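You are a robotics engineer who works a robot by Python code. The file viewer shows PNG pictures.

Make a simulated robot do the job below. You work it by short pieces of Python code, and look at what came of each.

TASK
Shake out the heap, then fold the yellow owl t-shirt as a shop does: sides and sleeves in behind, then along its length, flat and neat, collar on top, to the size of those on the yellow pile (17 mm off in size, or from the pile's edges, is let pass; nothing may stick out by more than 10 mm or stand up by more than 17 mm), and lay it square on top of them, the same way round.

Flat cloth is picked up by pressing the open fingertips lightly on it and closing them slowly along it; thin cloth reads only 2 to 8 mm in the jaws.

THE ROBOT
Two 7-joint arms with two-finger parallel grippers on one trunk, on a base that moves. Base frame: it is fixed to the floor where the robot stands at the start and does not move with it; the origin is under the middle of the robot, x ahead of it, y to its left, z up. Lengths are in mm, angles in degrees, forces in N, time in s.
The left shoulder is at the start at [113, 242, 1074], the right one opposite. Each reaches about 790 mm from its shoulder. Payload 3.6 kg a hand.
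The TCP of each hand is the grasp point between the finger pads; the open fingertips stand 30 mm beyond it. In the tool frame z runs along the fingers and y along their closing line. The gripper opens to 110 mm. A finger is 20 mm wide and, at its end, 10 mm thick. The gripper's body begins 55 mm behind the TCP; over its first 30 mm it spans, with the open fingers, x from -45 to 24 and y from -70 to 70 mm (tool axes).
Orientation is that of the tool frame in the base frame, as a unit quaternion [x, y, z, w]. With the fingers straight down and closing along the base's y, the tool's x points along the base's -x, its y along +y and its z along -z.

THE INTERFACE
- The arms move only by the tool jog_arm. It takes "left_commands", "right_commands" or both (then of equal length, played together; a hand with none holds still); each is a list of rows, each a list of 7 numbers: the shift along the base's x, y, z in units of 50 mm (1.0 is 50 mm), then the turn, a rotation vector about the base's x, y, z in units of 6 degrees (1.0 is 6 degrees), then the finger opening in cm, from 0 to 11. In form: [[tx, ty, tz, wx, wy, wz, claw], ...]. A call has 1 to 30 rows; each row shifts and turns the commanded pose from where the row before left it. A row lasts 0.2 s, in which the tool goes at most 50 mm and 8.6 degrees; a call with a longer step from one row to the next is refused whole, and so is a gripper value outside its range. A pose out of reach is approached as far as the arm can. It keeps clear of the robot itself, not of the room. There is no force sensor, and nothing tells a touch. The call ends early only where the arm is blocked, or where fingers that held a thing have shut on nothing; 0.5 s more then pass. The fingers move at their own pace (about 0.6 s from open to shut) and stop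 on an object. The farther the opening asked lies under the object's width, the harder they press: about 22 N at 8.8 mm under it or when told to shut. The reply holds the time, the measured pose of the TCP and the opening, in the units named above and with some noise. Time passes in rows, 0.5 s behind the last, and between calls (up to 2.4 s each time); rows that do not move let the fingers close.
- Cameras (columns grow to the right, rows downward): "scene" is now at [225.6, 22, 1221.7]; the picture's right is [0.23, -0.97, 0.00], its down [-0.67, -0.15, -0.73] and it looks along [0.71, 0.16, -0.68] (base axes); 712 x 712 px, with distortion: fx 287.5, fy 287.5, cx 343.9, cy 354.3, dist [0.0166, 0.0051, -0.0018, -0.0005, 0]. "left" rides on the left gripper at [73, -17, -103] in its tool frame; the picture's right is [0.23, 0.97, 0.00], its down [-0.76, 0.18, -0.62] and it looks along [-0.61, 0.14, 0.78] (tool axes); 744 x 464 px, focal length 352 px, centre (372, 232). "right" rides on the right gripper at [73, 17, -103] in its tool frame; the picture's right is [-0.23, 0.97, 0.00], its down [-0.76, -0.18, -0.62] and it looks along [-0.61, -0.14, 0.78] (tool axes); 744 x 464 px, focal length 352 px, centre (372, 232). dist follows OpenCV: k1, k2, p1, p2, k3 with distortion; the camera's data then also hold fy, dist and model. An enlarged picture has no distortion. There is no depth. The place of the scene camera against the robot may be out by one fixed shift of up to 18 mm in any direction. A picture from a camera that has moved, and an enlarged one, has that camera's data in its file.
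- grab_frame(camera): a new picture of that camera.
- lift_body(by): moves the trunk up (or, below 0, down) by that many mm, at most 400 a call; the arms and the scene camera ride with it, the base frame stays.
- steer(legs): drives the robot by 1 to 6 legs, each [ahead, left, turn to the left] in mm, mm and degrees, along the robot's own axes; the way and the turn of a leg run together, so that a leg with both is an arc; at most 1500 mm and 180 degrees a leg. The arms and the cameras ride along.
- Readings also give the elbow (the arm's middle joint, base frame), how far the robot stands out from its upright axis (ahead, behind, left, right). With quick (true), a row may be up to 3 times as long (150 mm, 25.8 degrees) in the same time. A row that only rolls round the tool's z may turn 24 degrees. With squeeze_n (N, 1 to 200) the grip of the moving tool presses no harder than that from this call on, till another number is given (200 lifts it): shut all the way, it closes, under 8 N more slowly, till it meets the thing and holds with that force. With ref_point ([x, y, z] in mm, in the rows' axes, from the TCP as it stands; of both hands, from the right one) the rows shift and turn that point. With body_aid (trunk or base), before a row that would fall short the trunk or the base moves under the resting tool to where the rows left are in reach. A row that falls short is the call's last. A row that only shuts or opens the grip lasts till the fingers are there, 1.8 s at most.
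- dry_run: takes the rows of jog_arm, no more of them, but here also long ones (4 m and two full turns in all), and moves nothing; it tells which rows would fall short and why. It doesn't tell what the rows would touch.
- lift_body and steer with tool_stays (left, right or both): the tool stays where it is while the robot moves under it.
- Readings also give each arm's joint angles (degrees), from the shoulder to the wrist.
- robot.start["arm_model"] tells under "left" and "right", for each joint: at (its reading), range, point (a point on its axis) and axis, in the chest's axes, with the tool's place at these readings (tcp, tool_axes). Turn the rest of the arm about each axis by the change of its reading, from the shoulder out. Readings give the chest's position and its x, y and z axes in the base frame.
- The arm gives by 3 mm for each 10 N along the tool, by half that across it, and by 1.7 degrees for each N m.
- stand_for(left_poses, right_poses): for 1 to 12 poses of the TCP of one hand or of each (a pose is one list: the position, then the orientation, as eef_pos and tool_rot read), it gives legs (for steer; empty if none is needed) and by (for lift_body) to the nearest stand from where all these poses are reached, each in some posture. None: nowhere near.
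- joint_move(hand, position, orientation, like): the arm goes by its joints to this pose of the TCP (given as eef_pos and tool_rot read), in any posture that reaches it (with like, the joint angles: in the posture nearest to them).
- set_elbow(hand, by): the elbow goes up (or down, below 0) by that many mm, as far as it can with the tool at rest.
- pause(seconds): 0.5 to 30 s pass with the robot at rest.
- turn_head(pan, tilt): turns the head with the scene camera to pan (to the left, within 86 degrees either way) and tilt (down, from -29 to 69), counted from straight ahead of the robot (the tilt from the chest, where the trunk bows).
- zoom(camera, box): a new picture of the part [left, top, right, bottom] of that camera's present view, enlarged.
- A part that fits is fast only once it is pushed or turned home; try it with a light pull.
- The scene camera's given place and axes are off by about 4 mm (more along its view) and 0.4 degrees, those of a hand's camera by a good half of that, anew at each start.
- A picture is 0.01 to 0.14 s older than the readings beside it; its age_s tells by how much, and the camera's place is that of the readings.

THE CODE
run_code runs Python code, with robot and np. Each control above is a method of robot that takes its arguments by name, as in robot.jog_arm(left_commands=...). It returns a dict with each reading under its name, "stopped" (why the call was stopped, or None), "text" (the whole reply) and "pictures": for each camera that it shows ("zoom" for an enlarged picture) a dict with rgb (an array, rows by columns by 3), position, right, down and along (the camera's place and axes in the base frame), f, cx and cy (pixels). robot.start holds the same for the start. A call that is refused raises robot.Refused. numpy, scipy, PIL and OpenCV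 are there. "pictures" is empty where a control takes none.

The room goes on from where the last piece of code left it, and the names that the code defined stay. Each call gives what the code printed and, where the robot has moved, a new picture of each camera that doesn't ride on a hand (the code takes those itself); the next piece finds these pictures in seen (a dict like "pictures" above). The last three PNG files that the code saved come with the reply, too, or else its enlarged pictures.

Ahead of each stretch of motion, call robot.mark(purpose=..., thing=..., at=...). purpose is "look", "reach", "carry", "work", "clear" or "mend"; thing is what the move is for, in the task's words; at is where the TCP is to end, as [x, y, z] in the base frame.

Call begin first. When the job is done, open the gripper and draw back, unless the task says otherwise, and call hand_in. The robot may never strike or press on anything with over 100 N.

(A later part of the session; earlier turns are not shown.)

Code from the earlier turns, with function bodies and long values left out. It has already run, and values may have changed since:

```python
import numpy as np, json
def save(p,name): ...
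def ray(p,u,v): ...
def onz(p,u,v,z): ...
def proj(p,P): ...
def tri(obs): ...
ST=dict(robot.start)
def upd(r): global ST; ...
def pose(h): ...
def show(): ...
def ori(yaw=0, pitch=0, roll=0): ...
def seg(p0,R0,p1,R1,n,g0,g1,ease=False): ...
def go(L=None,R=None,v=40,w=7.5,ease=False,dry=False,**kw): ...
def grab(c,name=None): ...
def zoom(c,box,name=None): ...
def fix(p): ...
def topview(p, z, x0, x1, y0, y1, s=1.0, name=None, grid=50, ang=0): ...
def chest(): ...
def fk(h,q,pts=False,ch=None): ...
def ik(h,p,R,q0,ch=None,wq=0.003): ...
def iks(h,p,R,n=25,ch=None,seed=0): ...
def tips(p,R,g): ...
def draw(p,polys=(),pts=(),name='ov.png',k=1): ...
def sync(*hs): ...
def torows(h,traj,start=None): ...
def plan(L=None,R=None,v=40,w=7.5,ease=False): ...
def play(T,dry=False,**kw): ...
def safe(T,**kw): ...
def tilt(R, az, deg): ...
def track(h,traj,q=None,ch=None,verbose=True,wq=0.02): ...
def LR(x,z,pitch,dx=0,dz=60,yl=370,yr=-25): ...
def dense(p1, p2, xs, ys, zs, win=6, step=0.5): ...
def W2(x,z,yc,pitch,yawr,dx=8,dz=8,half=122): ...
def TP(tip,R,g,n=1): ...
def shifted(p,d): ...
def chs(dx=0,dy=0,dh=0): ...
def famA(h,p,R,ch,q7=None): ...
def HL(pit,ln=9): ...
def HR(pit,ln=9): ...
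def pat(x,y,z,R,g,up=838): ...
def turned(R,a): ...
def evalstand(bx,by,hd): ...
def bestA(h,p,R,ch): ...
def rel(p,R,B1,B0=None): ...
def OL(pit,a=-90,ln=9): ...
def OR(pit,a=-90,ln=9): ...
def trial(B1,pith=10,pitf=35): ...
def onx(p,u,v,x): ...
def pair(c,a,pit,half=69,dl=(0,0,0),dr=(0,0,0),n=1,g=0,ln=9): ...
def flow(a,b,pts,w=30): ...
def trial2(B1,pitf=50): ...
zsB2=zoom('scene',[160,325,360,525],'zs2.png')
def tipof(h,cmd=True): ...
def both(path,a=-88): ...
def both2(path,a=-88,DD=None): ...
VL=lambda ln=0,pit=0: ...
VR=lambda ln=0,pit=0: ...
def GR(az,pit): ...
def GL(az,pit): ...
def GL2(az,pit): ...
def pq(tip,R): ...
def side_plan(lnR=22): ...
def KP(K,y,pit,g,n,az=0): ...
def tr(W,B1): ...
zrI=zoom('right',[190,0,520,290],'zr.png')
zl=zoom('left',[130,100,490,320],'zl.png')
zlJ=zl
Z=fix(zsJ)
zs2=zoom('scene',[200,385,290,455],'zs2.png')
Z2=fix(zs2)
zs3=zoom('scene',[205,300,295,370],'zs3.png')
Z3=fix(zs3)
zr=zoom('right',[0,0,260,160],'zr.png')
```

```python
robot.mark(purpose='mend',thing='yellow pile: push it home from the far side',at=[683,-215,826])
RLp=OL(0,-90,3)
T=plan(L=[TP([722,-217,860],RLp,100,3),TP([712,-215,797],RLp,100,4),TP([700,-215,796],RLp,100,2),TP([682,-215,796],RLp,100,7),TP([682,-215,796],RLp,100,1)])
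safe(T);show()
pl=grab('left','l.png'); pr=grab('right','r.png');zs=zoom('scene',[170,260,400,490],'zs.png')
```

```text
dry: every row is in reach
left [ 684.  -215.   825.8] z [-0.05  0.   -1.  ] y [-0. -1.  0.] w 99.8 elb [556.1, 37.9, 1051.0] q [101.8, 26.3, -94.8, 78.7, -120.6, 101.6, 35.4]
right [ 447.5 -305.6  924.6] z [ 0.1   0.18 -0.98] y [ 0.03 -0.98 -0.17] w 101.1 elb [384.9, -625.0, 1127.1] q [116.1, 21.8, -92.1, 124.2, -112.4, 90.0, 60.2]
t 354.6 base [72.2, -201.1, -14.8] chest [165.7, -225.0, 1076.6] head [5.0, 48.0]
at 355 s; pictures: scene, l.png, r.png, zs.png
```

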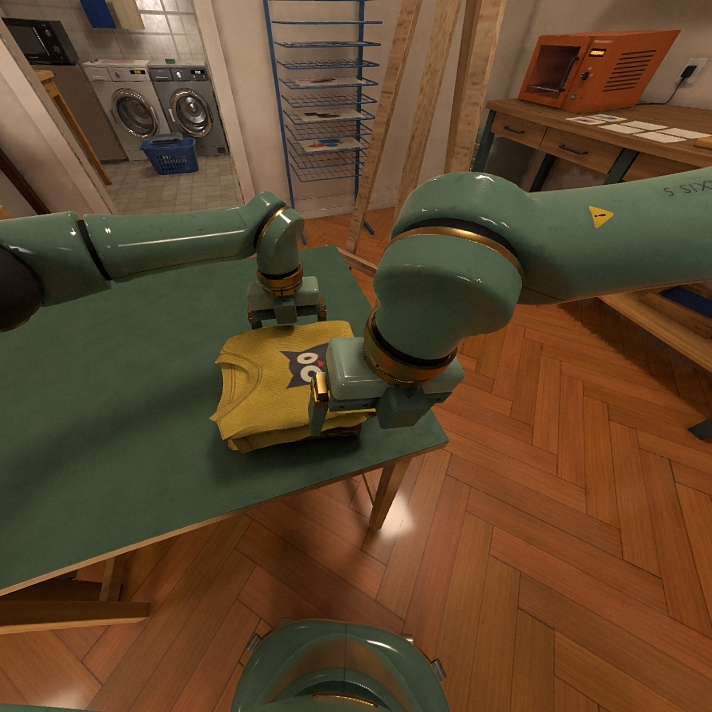

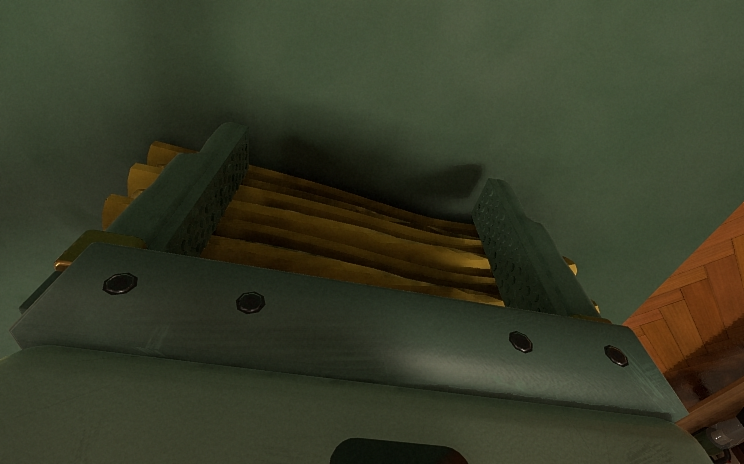

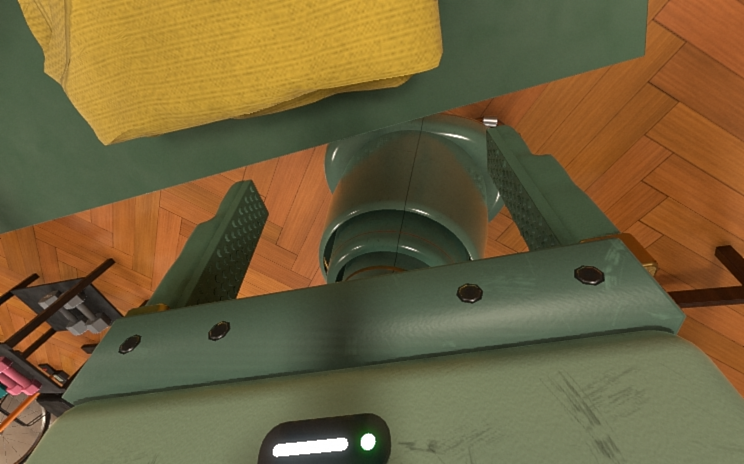

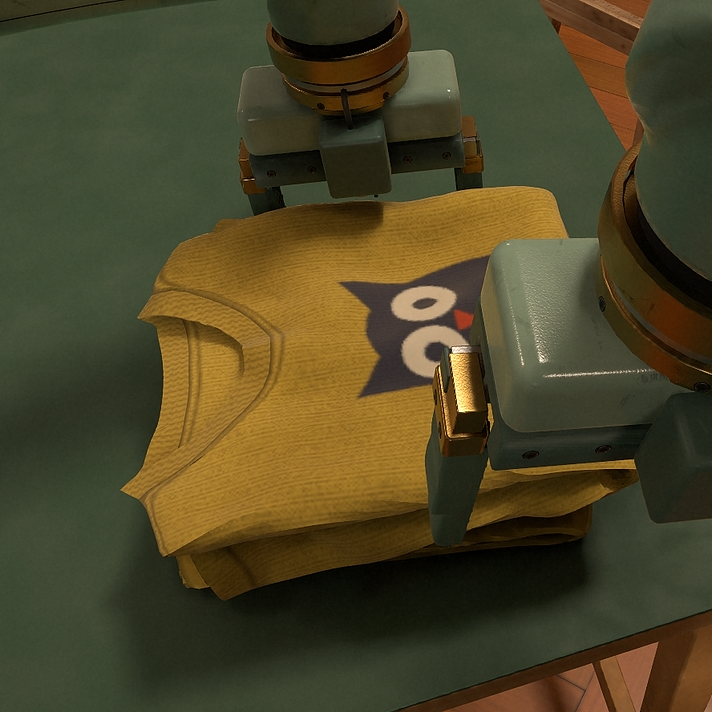

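```python
Z=fix(zs)
print('tip n',tri([(Z,120,490),(pr,44,70)]),'sh n',tri([(Z,163,556),(pr,106,145)]))
print('fold n',onz(pr,440,65,855).round(),'bottom near',[onz(Z,u,v,797).round()[:2].tolist() for u,v in((186,586),(500,549),(588,535))],'lip',onz(Z,222,600,838).round())
zl=zoom('left',[80,100,620,330],'zl.png')
for nm,z,P in (('bottom',795,((155,141),(260,167),(470,222))),('second',815,((135,163),(250,187),(480,240),(574,260))),('top',836,((108,196),(225,216),(490,277)))):
    print(nm,[onz(pl,u,v,z).round()[:2].tolist() for u,v in P])
zs2=zoom('scene',[205,380,385,470],'zs2.png')
```

```text
tip n (array([ 519.4, -100.4,  845.2]), [0.6, 0.6]) sh n (array([ 474.8, -128.7,  860.1]), [1.2, 1.2])
fold n [ 484. -331.  855.] bottom near [[493.0, -118.0], [486.0, -267.0], [486.0, -311.0]] lip [ 463. -146.  838.]
bottom [[678.0, -127.0], [675.0, -169.0], [667.0, -268.0]]
second [[680.0, -129.0], [679.0, -170.0], [674.0, -266.0], [672.0, -311.0]]
top [[681.0, -132.0], [681.0, -167.0], [673.0, -265.0]]
at 355 s; pictures: zl.png, zs2.png
```

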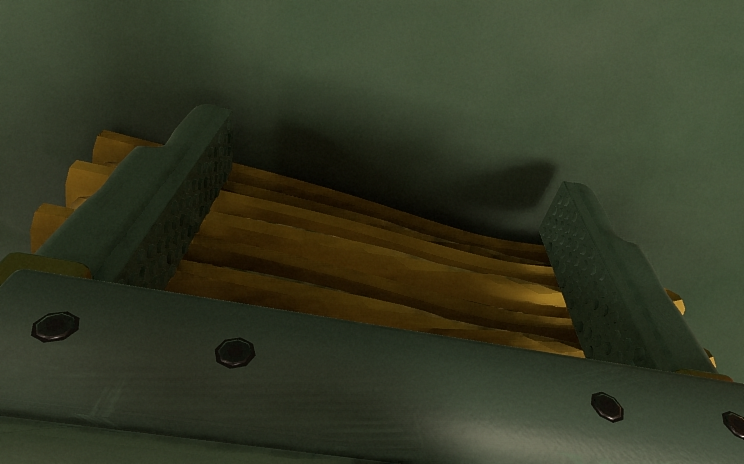

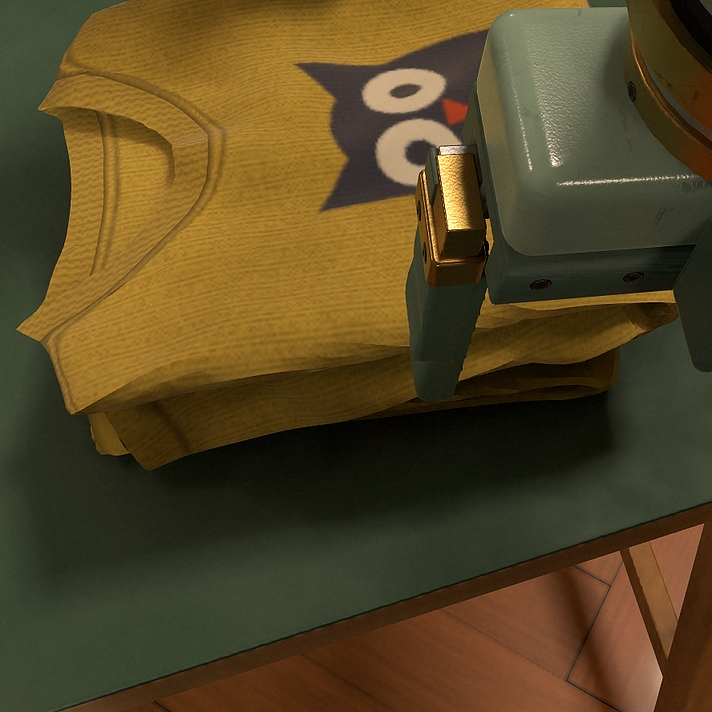

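```python
B2=fix(zsB2)
print('first: bottom near',[onz(B2,u,v,797).round()[:2].tolist() for u,v in((120,596),(380,545),(612,505))])
RLp2=OL(0,-87,3)
T=plan(L=[TP([678,-215,796],RLp2,100,4),TP([678,-215,796],RLp2,100,1)])
safe(T)
pl=grab('left','l.png');zs=zoom('scene',[170,260,400,490],'zs.png');Z=fix(zs)
for nm,z,P in (('bottom',795,((155,141),(260,167),(470,222))),): pass
```

```text
first: bottom near [[487.0, -124.0], [489.0, -220.0], [490.0, -310.0]]
dry: every row is in reach
at 356 s; pictures: scene, l.png, zs.png
```

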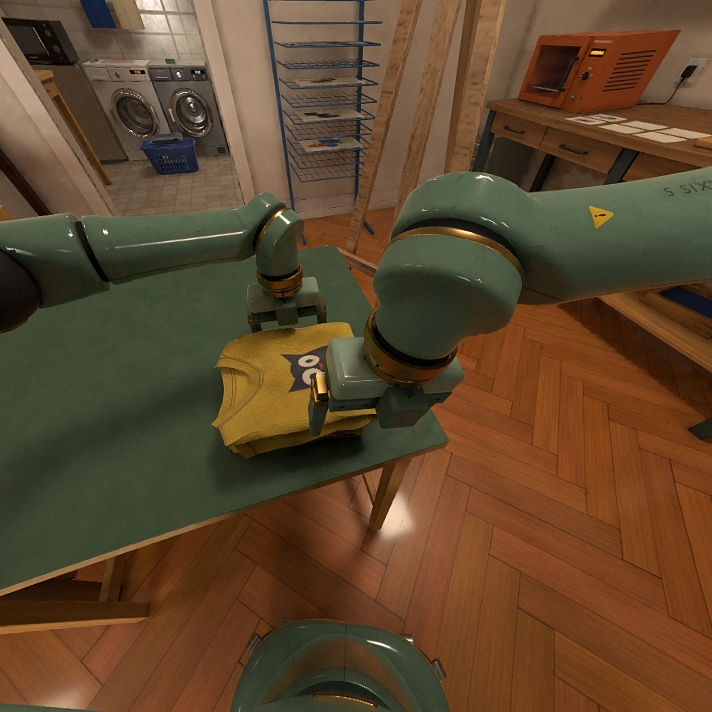

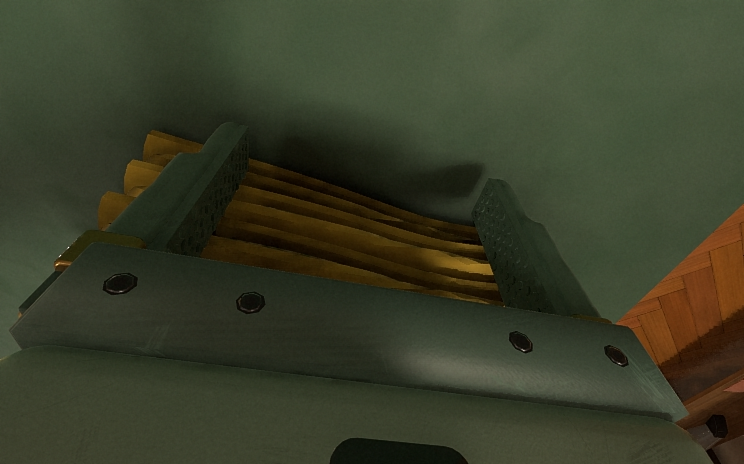

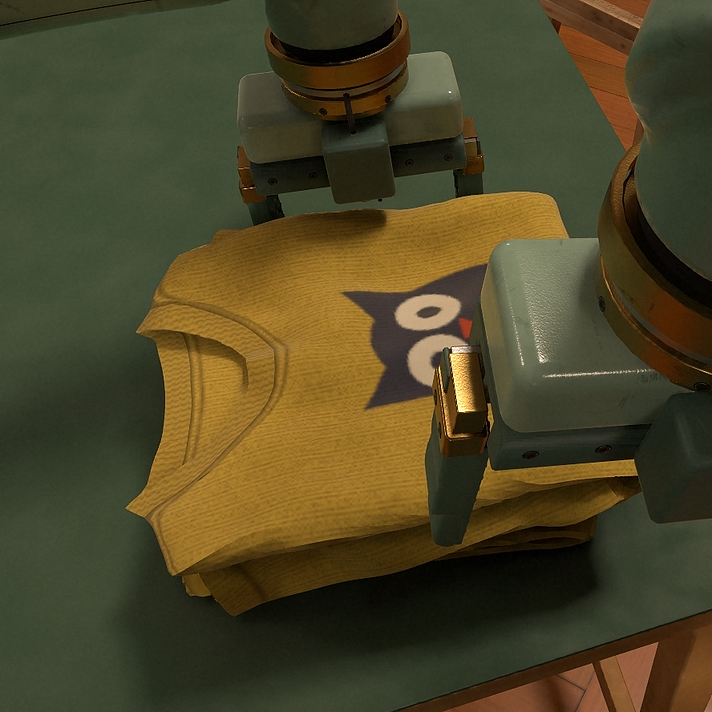

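```python
print('bottom near',[onz(Z,u,v,797).round()[:2].tolist() for u,v in((190,595),(500,555),(594,538))])
pr=grab('right','r.png')
print('tip n',onz(Z,125,509,845).round(),'sh n',onz(Z,171,575,860).round(),'tip f',onz(Z,135,331,853).round(),'sh f',onz(Z,178,256,865).round(),'H far',onz(Z,219,230,857).round(),'lip',onz(Z,234,615,838).round())
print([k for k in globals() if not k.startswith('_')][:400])
```

```text
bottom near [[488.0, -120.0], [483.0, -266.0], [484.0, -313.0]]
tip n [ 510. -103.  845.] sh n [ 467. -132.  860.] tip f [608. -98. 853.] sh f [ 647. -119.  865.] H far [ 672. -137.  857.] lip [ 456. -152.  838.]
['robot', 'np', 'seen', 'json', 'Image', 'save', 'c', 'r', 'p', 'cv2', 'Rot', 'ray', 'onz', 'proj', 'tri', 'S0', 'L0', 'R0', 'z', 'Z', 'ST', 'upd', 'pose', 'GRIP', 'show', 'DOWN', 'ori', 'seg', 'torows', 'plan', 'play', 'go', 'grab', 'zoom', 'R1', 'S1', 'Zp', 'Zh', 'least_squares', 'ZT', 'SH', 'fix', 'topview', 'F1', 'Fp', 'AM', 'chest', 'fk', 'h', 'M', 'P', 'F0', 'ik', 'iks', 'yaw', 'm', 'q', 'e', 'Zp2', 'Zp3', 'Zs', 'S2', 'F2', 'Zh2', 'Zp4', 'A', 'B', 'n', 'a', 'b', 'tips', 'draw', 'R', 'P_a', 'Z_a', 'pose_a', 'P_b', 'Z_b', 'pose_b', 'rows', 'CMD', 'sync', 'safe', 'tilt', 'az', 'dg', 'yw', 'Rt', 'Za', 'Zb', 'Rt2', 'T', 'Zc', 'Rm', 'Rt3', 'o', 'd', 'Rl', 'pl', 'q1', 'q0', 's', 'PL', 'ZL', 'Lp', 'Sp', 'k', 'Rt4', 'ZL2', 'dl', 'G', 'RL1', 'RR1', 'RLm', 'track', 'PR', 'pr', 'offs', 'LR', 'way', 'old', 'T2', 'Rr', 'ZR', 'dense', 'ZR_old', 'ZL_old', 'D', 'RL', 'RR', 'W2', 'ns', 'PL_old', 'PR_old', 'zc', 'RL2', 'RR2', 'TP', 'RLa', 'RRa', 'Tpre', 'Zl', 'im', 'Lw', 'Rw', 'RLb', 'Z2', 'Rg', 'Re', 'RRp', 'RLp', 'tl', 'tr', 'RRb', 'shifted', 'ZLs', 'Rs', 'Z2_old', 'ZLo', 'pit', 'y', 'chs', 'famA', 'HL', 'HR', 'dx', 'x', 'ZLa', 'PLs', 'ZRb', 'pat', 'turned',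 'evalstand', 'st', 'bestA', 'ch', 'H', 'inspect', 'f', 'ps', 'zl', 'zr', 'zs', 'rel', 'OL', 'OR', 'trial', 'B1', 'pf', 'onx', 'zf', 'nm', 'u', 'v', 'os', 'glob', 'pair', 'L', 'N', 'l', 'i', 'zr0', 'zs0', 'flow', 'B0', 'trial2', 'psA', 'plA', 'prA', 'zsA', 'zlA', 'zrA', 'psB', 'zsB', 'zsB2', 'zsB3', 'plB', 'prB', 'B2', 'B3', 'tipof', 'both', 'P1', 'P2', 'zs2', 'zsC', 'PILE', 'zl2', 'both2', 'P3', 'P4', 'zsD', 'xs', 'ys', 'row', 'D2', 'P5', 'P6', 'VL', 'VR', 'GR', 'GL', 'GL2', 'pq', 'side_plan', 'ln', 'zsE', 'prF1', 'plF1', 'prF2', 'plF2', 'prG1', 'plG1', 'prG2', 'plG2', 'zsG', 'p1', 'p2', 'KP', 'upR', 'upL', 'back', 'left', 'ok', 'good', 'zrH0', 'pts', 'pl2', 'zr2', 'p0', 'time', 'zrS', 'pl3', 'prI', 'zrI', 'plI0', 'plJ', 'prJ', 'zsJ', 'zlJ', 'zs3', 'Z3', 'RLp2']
at 356 s; pictures: r.png
```

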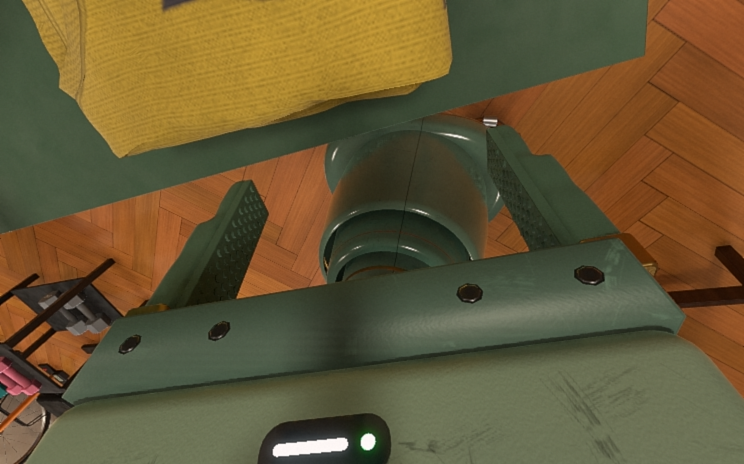

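```python
robot.mark(purpose='clear',thing='yellow pile',at=[690,-190,960])
safe(plan(L=[TP([696,-215,798],RLp2,100,2),TP([704,-213,890],RLp2,80,3),TP([690,-190,930],VL(6),50,2)]));show()
B0=ST['robot x, y, heading']
def shoulder_path(pit):
    Lw=[TP([632,-70,930],OL(-pit*.6,-86),30),TP([630,-120,862],OL(-pit,-86),30),TP([632,-170,980],OL(-pit*.6,-86),0),TP([632,-230,1070],OL(-10,-86),0)]
    Rw=[TP([484,-80,930],OR(-pit*.6,-86),30),TP([487,-133,860],OR(-pit,-86),30),TP([489,-183,980],OR(-pit*.6,-86),0),TP([489,-243,1070],OR(-10,-86),0)]
    return Lw,Rw
for B1 in ((120,0,-30),(150,60,-40),(130,100,-45),(100,40,-35),(150,120,-35),(100,-40,-20)):
    for pit in (45,):
        Lw,Rw=shoulder_path(pit);T=plan(L=tr(Lw,B1),R=tr(Rw,B1),v=50,w=8.4);print(B1,pit,len(T['left']),end=' ');play(T,dry=True)
```

```text
dry: every row is in reach
left [ 693.4 -189.7  960.3] z [-0.1  -0.01 -0.99] y [ 0.04 -1.    0.  ] w 50.5 elb [550.2, 50.0, 1130.0] q [117.5, 28.4, -95.6, 75.2, -113.7, 117.5, 24.3]
right [ 447.5 -305.7  924.5] z [ 0.1   0.18 -0.98] y [ 0.03 -0.98 -0.18] w 101.1 elb [384.9, -625.0, 1127.1] q [116.1, 21.8, -92.1, 124.2, -112.4, 90.0, 60.2]
t 357.7 base [72.2, -201.1, -14.8] chest [165.7, -225.1, 1076.6] head [5.0, 48.0]
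(120, 0, -30) 45 14 dry: right hand would fall short: row 6, 7, 8 (row 6: joint 2, 5 at its end (1 is at the shoulder); short by 3.0 mm and 1.0 degrees; another posture of the arm reaches the last pose; with body_aid the robot looks for a place from which the rows are in reach)
(150, 60, -40) 45 15 dry: right hand would fall short: row 9 (row 9: joint 2, 5 at its end (1 is at the shoulder); short by 11.0 mm and 3.0 degrees; another posture of the arm reaches the last pose; with body_aid the robot looks for a place from which the rows are in reach)
(130, 100, -45) 45 15 dry: every row is in reach
(100, 40, -35) 45 15 dry: right hand would fall short: row 9 (row 9: joint 2, 5 at its end (1 is at the shoulder); short by 21.0 mm and 5.0 degrees; another posture of the arm reaches the last pose; with body_aid the robot looks for a place from which the rows are in reach)
(150, 120, -35) 45 15 dry: every row is in reach
(100, -40, -20) 45 14 dry: every row is in reach
at 358 s; pictures: scene
```

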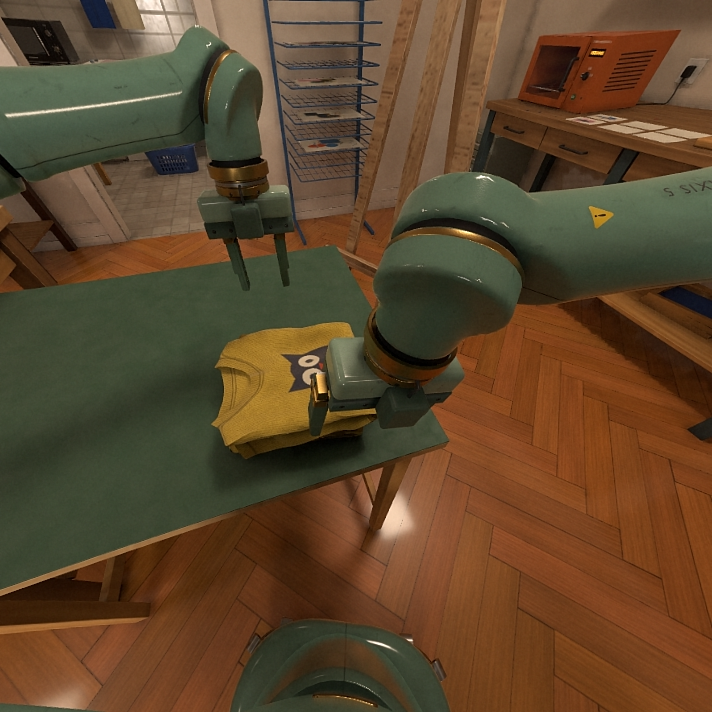

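```python
robot.mark(purpose='mend',thing='yellow owl t-shirt: take it by the shoulders to refold it, as its hem half has spread',at=[484,-75,900])
safe(plan(R=[TP([450,-295,925],VR(8,0),40,2)]))
r=upd(robot.steer(legs=[[-65,325,-20]]));print(r['stopped'],r['text'][-40:]);sync('left','right');show()
T=plan(L=[TP([630,-72,885],OL(-42,-86),30,1)],R=[TP([485,-84,885],OR(-42,-86),30,1)],ease=True,w=8.4)
safe(T);show()
pl=grab('left','l.png'); pr=grab('right','r.png')
```

```text
dry: every row is in reach
None 18, 0.9645]]
head pan, tilt: [5.0, 48.0]
left [735.  -87.1 959.9] z [-0.1   0.03 -0.99] y [-0.31 -0.95  0.  ] w 50.5 elb [684.2, 188.0, 1129.1] q [117.4, 28.3, -95.6, 75.2, -113.7, 117.5, 24.3]
right [ 467.  -100.2  954.7] z [ 0.13 -0.05 -0.99] y [-0.31 -0.95  0.  ] w 40.3 elb [319.0, -350.9, 1174.0] q [124.9, 13.6, -92.8, 120.5, -110.8, 98.7, 59.6]
t 361.2 base [147.6, 115.2, -35.0] chest [228.0, 61.8, 1076.6] head [5.0, 48.0]
dry: every row is in reach
left [633.  -51.4 907. ] z [-0.11 -0.67 -0.74] y [ 0.05 -0.74  0.67] w 31.6 elb [667.0, 362.0, 1007.0] q [80.8, 59.7, -66.5, 126.6, -116.3, 65.7, 81.4]
right [479.  -64.3 907.5] z [ 0.2  -0.65 -0.73] y [ 0.05 -0.74  0.67] w 30.1 elb [380.0, -164.0, 1220.9] q [139.7, -22.2, -110.6, 109.5, -117.5, 110.1, 44.6]
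t 363.5 base [147.4, 114.9, -34.9] chest [228.2, 62.2, 1076.6] head [5.0, 48.0]
at 364 s; pictures: scene, l.png, r.png
```

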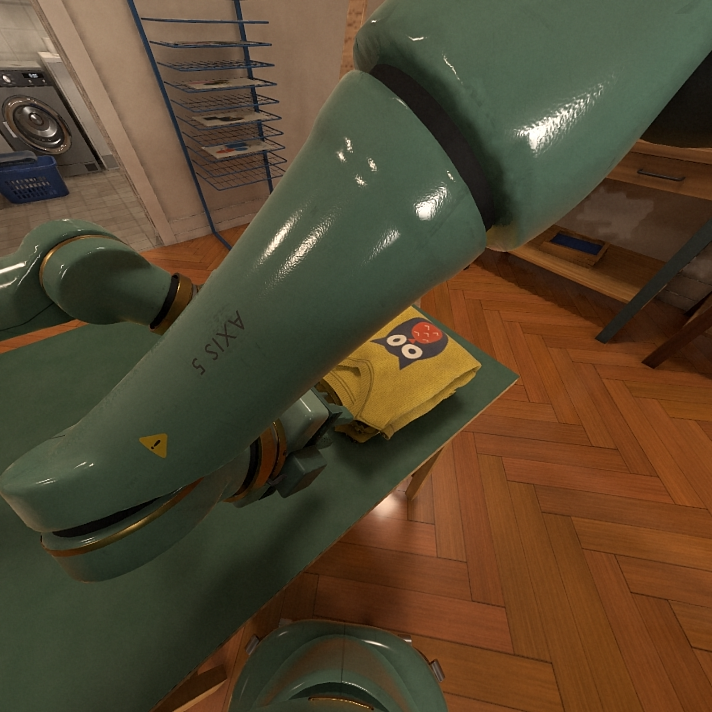

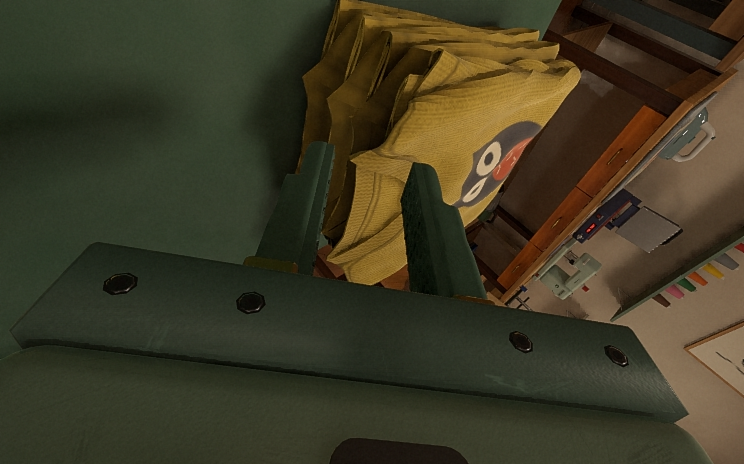

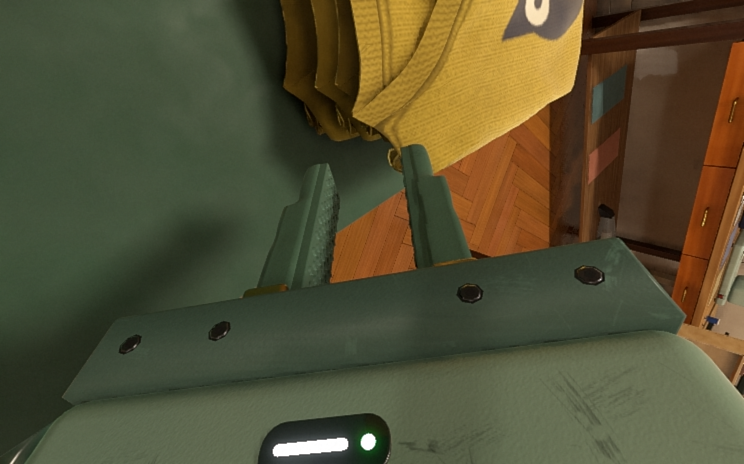

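```python
zl=zoom('left',[280,0,560,220],'zl.png');zr=zoom('right',[270,60,510,220],'zr.png')
zs=zoom('scene',[300,290,500,460],'zs.png');Z=fix(zs)
print(zl['position'],zr['position'],Z['position'])
```

```text
[715.8  26.7 963.8] [ 531.8    2.3 1002.6] [ 334.3   -5.5 1204.6]
at 364 s; pictures: zl.png, zr.png, zs.png
```

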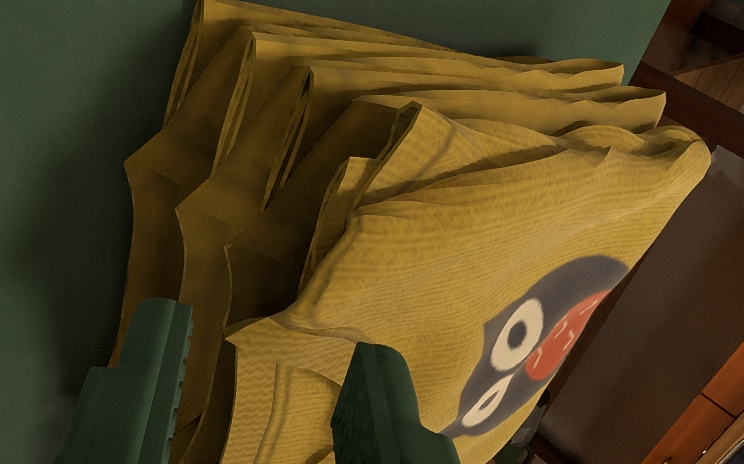

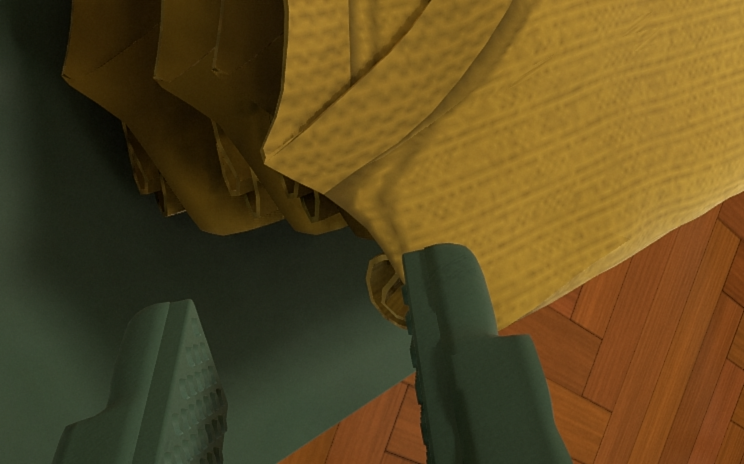

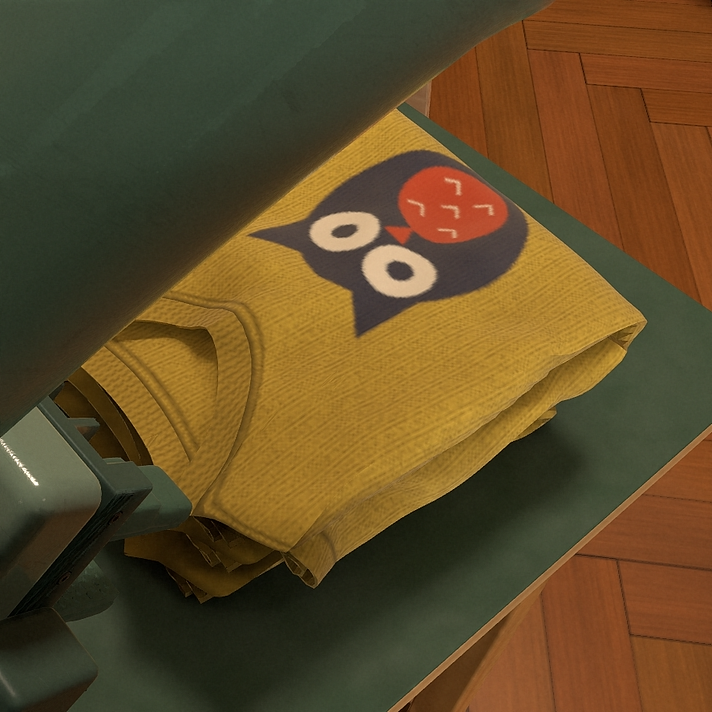

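```python
print('sh n',[onz(Z,290,553,z).round() for z in (855,862)],'mid',[onz(Z,240,532,z).round() for z in (850,858)])
print('R tip',[onz(zr,262,152,z).round() for z in (845,850)],'seam',[onz(zr,375,238,z).round() for z in (850,856)],'lip',onz(zr,370,275,840).round(),tri([(Z,314,587),(zr,385,318)]))
print('L sh',[onz(zl,358,212,z).round() for z in (858,865)],'mid',[onz(zl,310,285,z).round() for z in (852,858)],'tip',[onz(zl,226,337,z).round() for z in (847,853)])
print('L hem',[onz(zl,350,158,z).round() for z in (846,852)],[onz(zl,300,290,z).round() for z in (845,850)],'pile tip top',onz(zl,226,246,838).round(),'pile hem c',onz(zl,308,67,828).round())
print('ear',tri([(Z,246,234),(zl,485,324)]),'fold f',onz(zl,710,155,858).round(),'fold n',onz(Z,646,321,855).round())
```

```text
sh n [array([ 465., -138.,  855.]), array([ 463., -135.,  862.])] mid [array([ 484., -128.,  850.]), array([ 480., -126.,  858.])]
R tip [array([ 507., -109.,  845.]), array([ 508., -105.,  850.])] seam [array([ 487., -128.,  850.]), array([ 488., -123.,  856.])] lip [ 477. -134.  840.] (array([ 460.1, -149.5,  824. ]), [0.1, 0.1])
L sh [array([ 645., -120.,  858.]), array([ 650., -110.,  865.])] mid [array([ 621., -119.,  852.]), array([ 626., -112.,  858.])] tip [array([605., -99., 847.]), array([611., -92., 853.])]
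L hem [array([ 652., -125.,  846.]), array([ 656., -117.,  852.])] [array([ 614., -125.,  845.]), array([ 618., -119.,  850.])] pile tip top [627. -99. 838.] pile hem c [ 666. -121.  828.]
ear (array([ 600.5, -205.9,  866.8]), [2.1, 2.1]) fold f [ 651. -342.  858.] fold n [ 478. -339.  855.]
at 364 s; pictures: none, as the robot has not moved
```

```python
RL,RR=OL(-42,-86),OR(-42,-86)
Lw=[TP([632,-104,862],RL,26,3),TP([632,-116,859.5],RL,26,2),TP([632,-131,860],RL,26,3),TP([632,-131,860],RL,0,4),TP([632,-131,860],RL,0,2),TP([632,-135,890],RL,0,3)]
Rw=[TP([483,-115,857],RR,26,3),TP([483,-128,854],RR,26,2),TP([483,-143,856],RR,26,3),TP([483,-143,856],RR,0,4),TP([483,-143,856],RR,0,2),TP([483,-147,888],RR,0,3)]
safe(plan(L=Lw,R=Rw));show()
zl=zoom('left',[260,40,560,260],'zl.png');zr=zoom('right',[240,40,520,250],'zr.png');zs=zoom('scene',[300,290,500,460],'zs.png')
```

```text
dry: every row is in reach
left [ 635.5 -114.4  911.4] z [-0.11 -0.67 -0.74] y [ 0.05 -0.74  0.67] w 6.8 elb [683.0, 296.1, 998.0] q [84.3, 47.2, -68.2, 117.3, -120.8, 69.6, 83.1]
right [ 477.2 -126.4  910.6] z [ 0.2  -0.65 -0.74] y [ 0.06 -0.74  0.67] w 4.0 elb [363.9, -214.0, 1234.0] q [140.6, -12.5, -115.2, 117.0, -119.8, 105.5, 44.5]
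t 373.2 base [147.4, 114.9, -34.9] chest [228.3, 62.1, 1076.5] head [5.0, 48.0]
at 373 s; pictures: scene, zl.png, zr.png, zs.png
```

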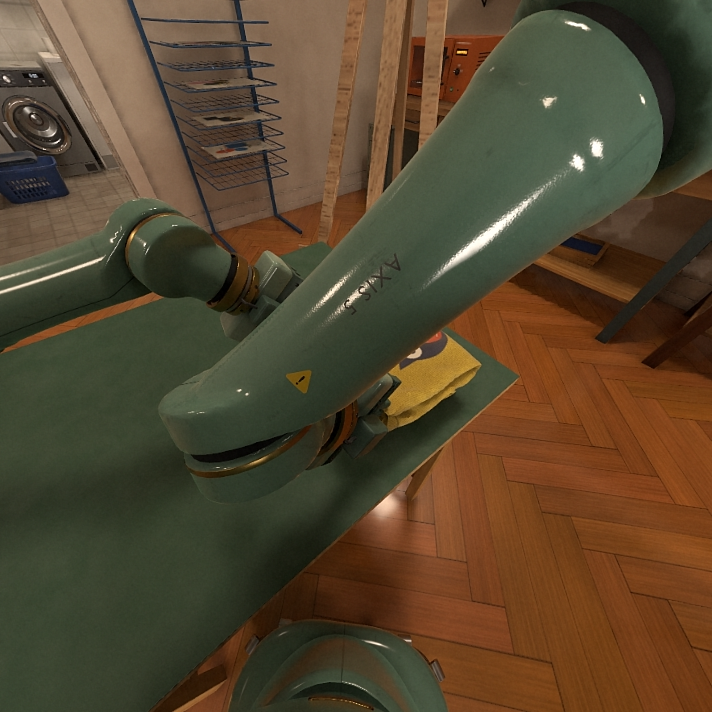

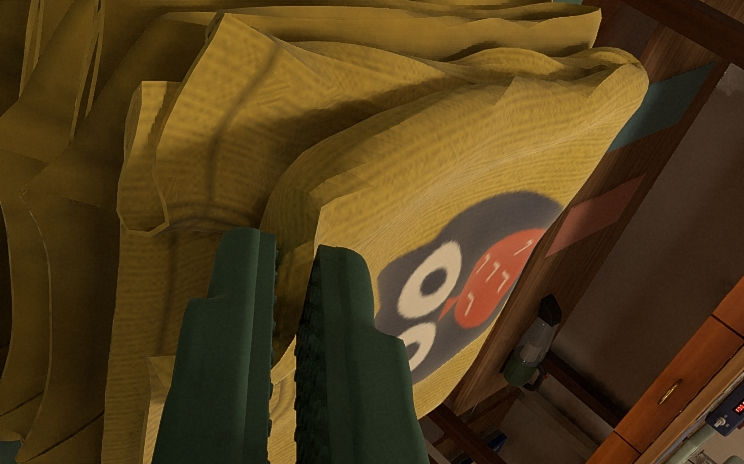

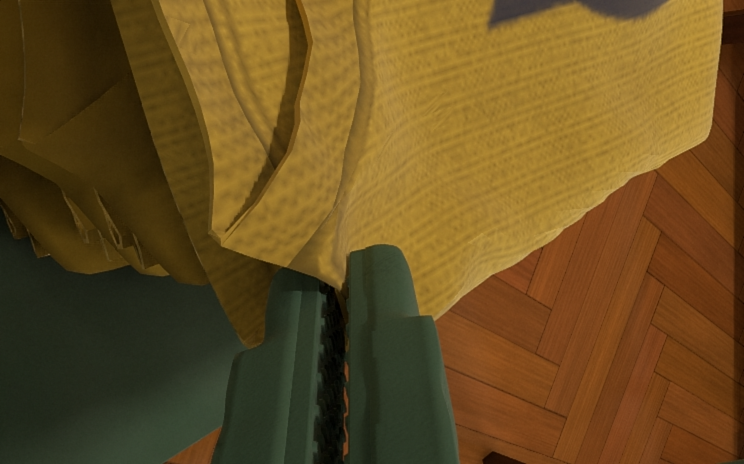

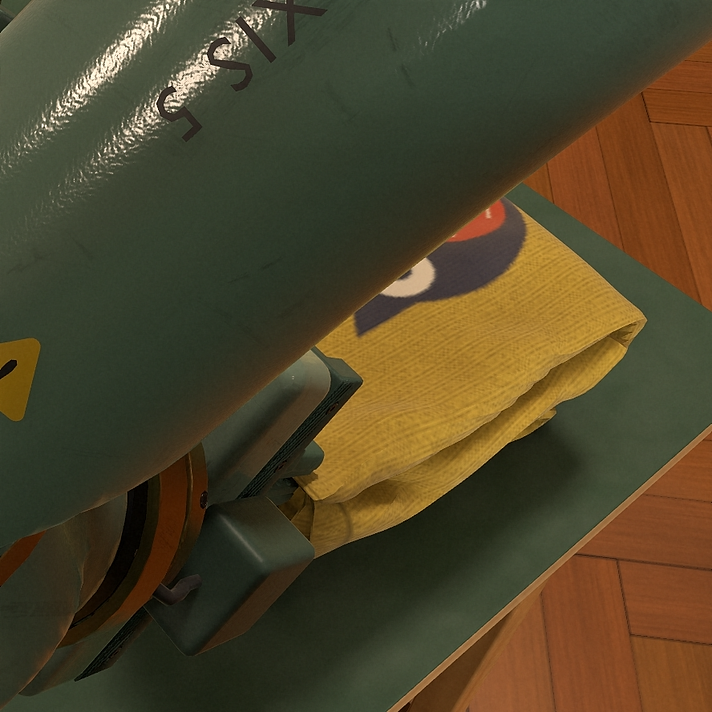

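```python
robot.mark(purpose='mend',thing='yellow owl t-shirt: lift it off the pile by the shoulders',at=[490,-225,1320])
Lw=[TP([634,-160,965],OL(-32,-86),0,4),TP([636,-205,1040],OL(-18,-86),0,4),TP([638,-215,1090],OL(-8,-86),0,3)]
Rw=[TP([486,-172,966],OR(-32,-86),0,4),TP([489,-217,1042],OR(-18,-86),0,4),TP([491,-227,1093],OR(-8,-86),0,3)]
safe(plan(L=Lw,R=Rw));show()
r=upd(robot.lift_body(by=215));print(r['stopped'],r['text'][-80:]);sync('left','right');show()
pl=grab('left','l.png'); pr=grab('right','r.png')
```

```text
dry: every row is in reach
left [ 642.9 -210.7 1118.7] z [-0.14 -0.15 -0.98] y [ 0.07 -0.99  0.14] w 6.8 elb [611.0, 84.0, 1206.8] q [130.8, 4.6, -89.1, 49.9, -106.3, 125.0, 45.3]
right [ 486.7 -222.6 1123.2] z [ 0.16 -0.13 -0.98] y [ 0.07 -0.99  0.14] w 4.0 elb [213.1, -354.8, 1279.0] q [151.4, 25.5, -101.4, 101.2, -94.2, 108.2, -2.0]
t 376.2 base [147.4, 114.9, -34.9] chest [228.1, 61.7, 1076.5] head [5.0, 48.0]
None  [0.5728, 0.8197, 0.0002], [0.1327, -0.093, 0.9868]]
head pan, tilt: [5.0, 48.0]
left [ 643.7 -210.7 1214.6] z [-0.14 -0.15 -0.98] y [ 0.07 -0.99  0.14] w 6.8 elb [540.0, 56.0, 1299.0] q [125.0, -7.2, -98.1, 23.4, -105.3, 130.7, 26.2]
right [ 486.8 -223.6 1218.5] z [ 0.17 -0.13 -0.98] y [ 0.07 -0.99  0.14] w 4.0 elb [196.8, -329.1, 1374.0] q [144.1, 23.0, -104.8, 93.9, -94.2, 106.5, -7.2]
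t 378.0 base [147.4, 114.9, -34.9] chest [198.2, 82.6, 1172.1] head [5.0, 48.0]
at 379 s; pictures: scene, l.png, r.png
```

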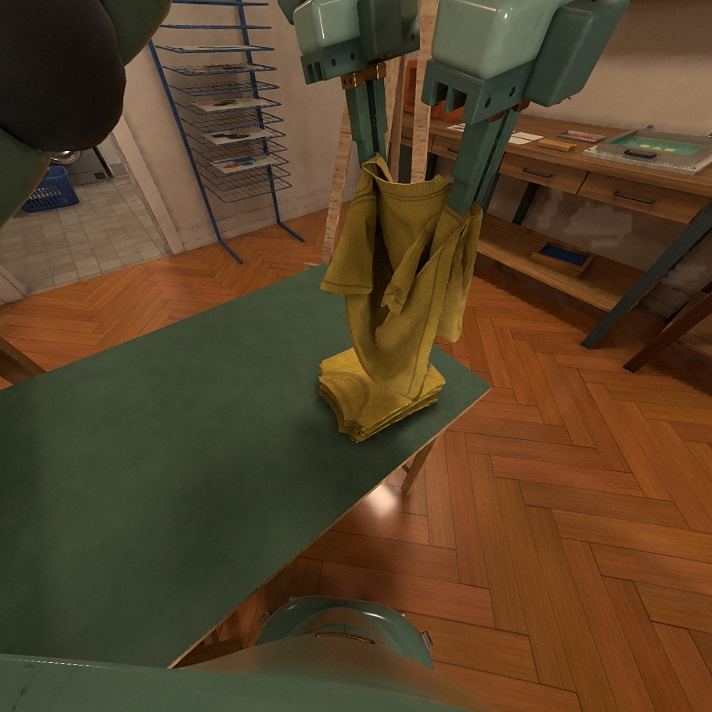

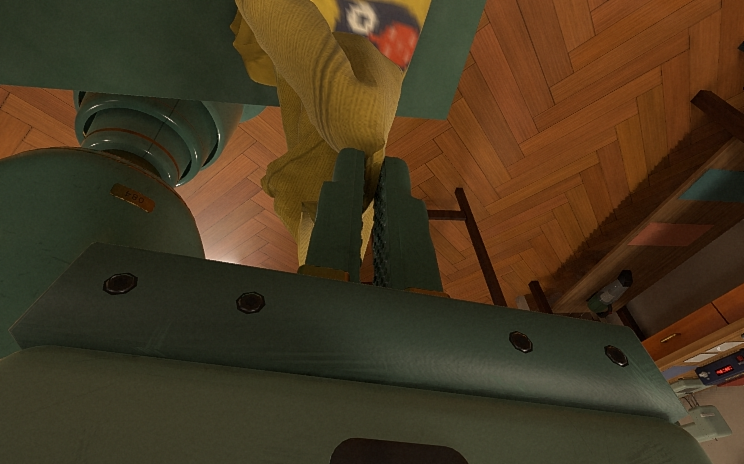

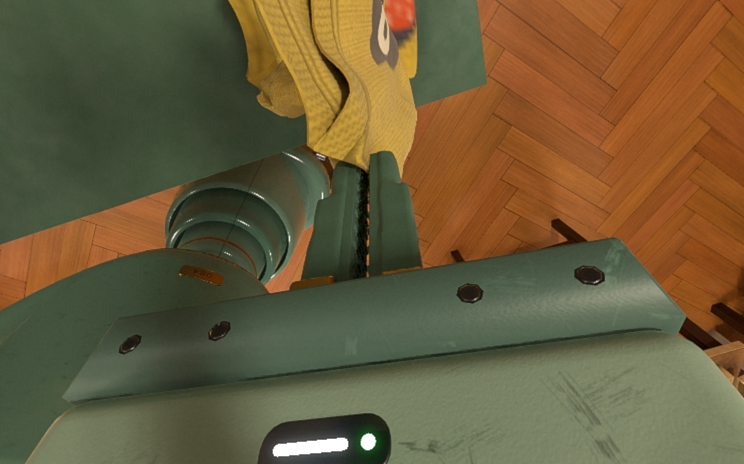

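```python
zs=zoom('scene',[250,130,560,440],'zs.png');Z=fix(zs);print(ST['trunk travel left (down, up)'])
```

```text
[-286.0, 477.0]
at 381 s; pictures: zs.png
```

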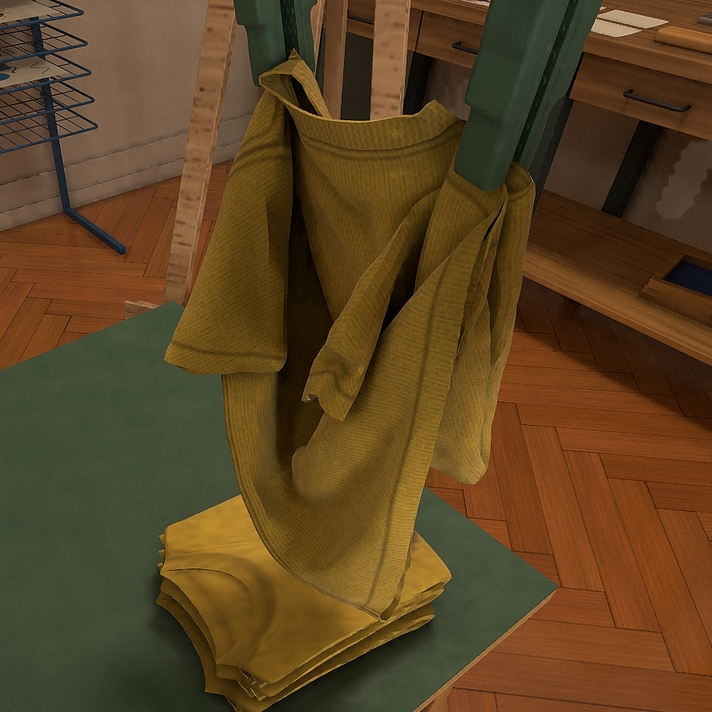

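```python
zs2=zoom('scene',[405,170,505,270],'zs2.png');zr=zoom('right',[220,0,480,220],'zr.png');zl=zoom('left',[210,0,480,280],'zl.png')
```

```text
at 381 s; pictures: zs2.png, zr.png, zl.png
```

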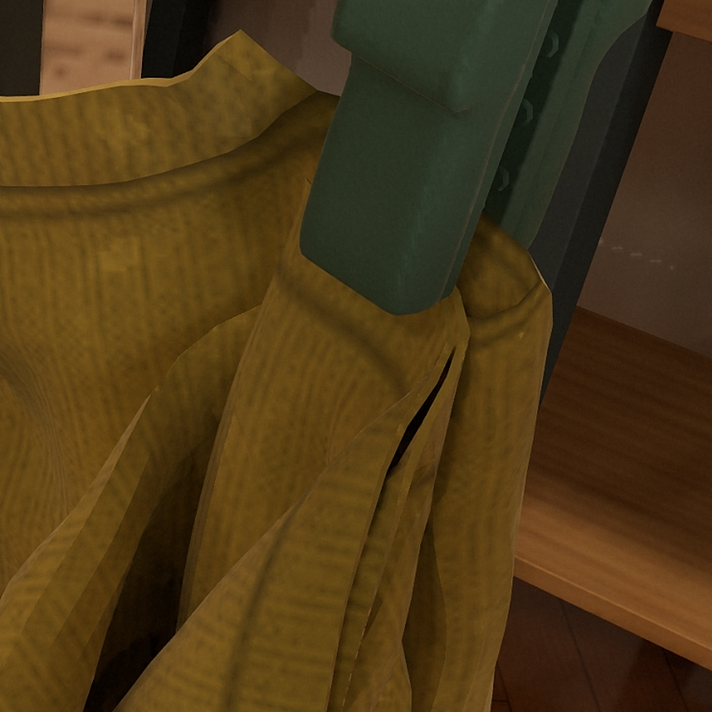

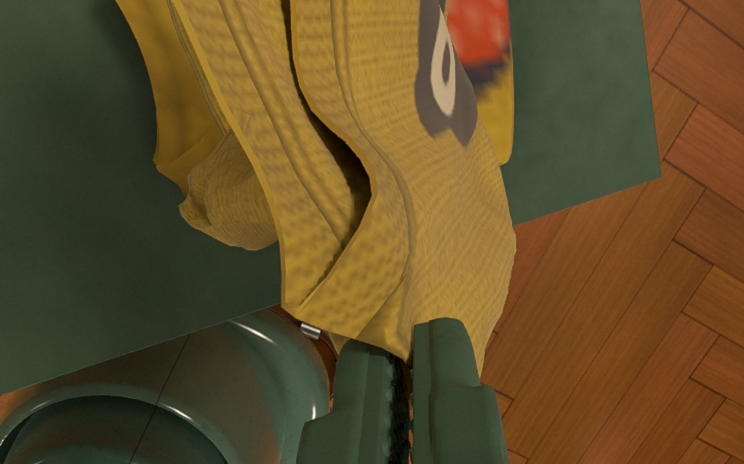

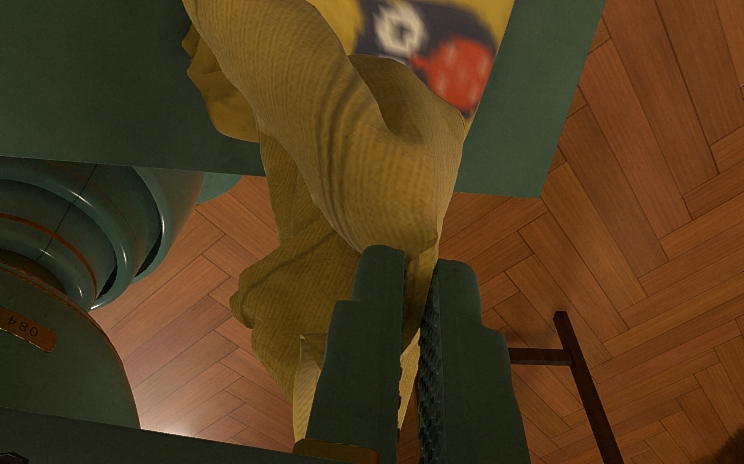

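```python
robot.mark(purpose='mend',thing='yellow owl t-shirt: carry it to the free table to refold it',at=[560,70,1260])
tl_,tr_=tipof('left'),tipof('right');c0=(tl_+tr_)/2;print(tl_,tr_)
L=[];Rr=[];N=12
for k in range(1,N+1):
    s=k/N;e=s*s*(3-2*s)*0.6+0.4*s
    c=c0*(1-e)+np.array([497,-128,c0[2]])*e;c[2]=c0[2]+45*min(1,s*2.5)
    l,r=pair(c,-85.3*(1-e)-35*e,-8*(1-e),half=73.5,dl=np.array([0,0,-2]),dr=np.array([0,0,2]))
    L.append(l);Rr.append(r)
safe(plan(L=L,R=Rr,w=8.4));show()
r=upd(robot.steer(legs=[[-20,22,35]]));print(r['stopped'],r['text'][-40:]);sync('left','right');show()
pl=grab('left','l.png'); pr=grab('right','r.png')
```

```text
[ 639.35091439 -215.12596975 1185.24874371] [ 491.78821808 -227.39887397 1189.16254549]
dry: every row is in reach
left [ 541.6  -63.3 1260.9] z [-0.09 -0.13 -0.99] y [ 0.82 -0.57 -0.  ] w 3.4 elb [620.0, 214.2, 1320.9] q [129.0, 25.3, -77.1, 90.2, -106.3, 132.1, 116.9]
right [ 451.8 -191.6 1265.1] z [ 0.09  0.13 -0.99] y [ 0.82 -0.57 -0.  ] w 3.7 elb [183.2, -336.0, 1374.8] q [144.5, 25.9, -98.4, 89.6, -83.7, 115.3, -62.5]
t 383.6 base [147.4, 114.9, -34.9] chest [197.8, 83.0, 1172.1] head [5.0, 48.0]
None 04, 0.9869]]
head pan, tilt: [5.0, 48.0]
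left [ 561.7  218.9 1261.1] z [-0.   -0.16 -0.99] y [ 1.   -0.01 -0.  ] w 3.1 elb [468.2, 490.9, 1322.2] q [129.3, 25.1, -77.4, 90.0, -106.3, 132.4, 116.5]
right [ 560.8   62.9 1264.7] z [-0.    0.16 -0.99] y [ 1.   -0.01 -0.  ] w 3.7 elb [423.1, -209.0, 1374.9] q [144.5, 25.9, -98.3, 89.8, -83.7, 115.1, -62.3]
t 386.0 base [133.3, 138.3, -0.2] chest [195.9, 143.9, 1172.3] head [5.0, 48.0]
at 386 s; pictures: scene, l.png, r.png
```

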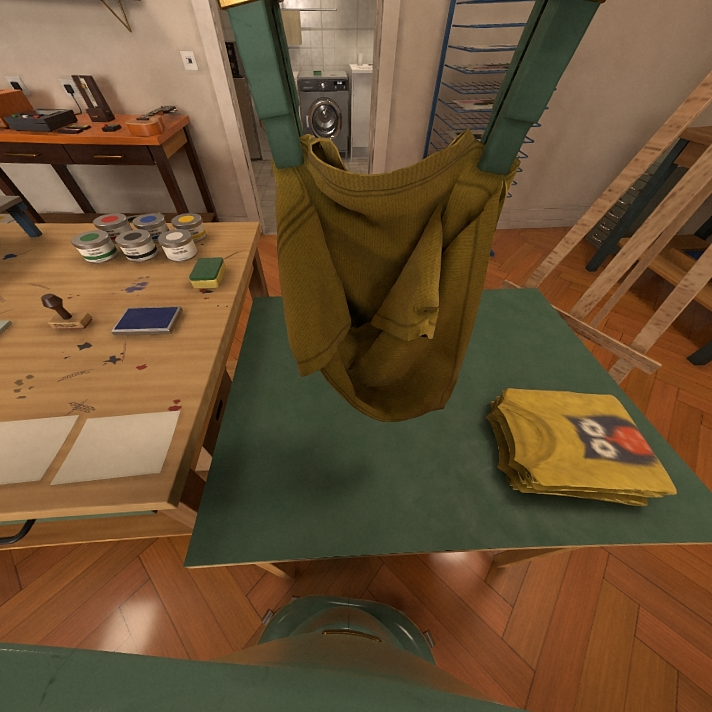

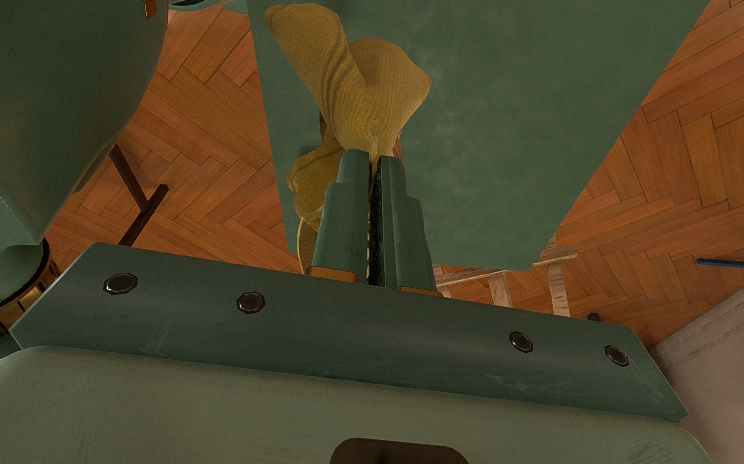

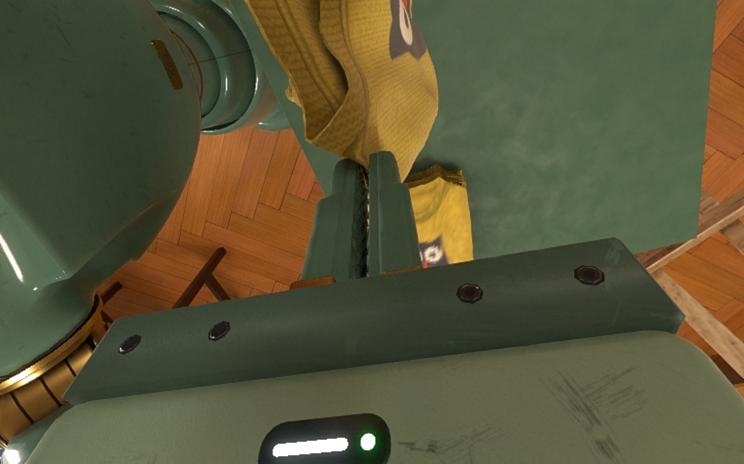

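```python
zsP=zoom('scene',[475,345,695,545],'zs.png');Zp_=fix(zsP)
robot.mark(purpose='mend',thing='yellow owl t-shirt: lay it face down on the table',at=[835,68,830])
r=upd(robot.lift_body(by=-95));sync('left','right');show()
def lay(xe,pe):
    P=[(575,1085,0,2),(640,1010,3,3),(735,910,8,4),(xe-25,835,pe*.8,4),(xe,803,pe,3)]
    return dict(L=[TP([x-2,214,z-3],HL(p),0,n) for x,z,p,n in P],R=[TP([x,68,z],HR(p),0,n) for x,z,p,n in P])
for xe,pe in ((850,15),(835,15),(820,15),(835,25)):
    print(xe,pe,end=' ');play(plan(**lay(xe,pe)),dry=True)
```

```text
left [ 560.1  218.3 1167.9] z [-0.   -0.16 -0.99] y [ 1.   -0.01  0.  ] w 3.1 elb [494.9, 501.1, 1233.0] q [137.5, 27.2, -76.5, 97.2, -100.5, 129.4, 124.0]
right [ 559.    62.8 1170.8] z [-0.    0.15 -0.99] y [ 1.   -0.01 -0.  ] w 3.7 elb [470.1, -222.0, 1257.0] q [144.8, 28.5, -85.7, 96.9, -90.9, 121.8, -55.3]
t 389.8 base [133.2, 138.3, -0.2] chest [231.7, 143.4, 1077.3] head [5.0, 48.0]
850 15 dry: every row is in reach
835 15 dry: every row is in reach
820 15 dry: every row is in reach
835 25 dry: every row is in reach
at 390 s; pictures: scene, zs.png
```

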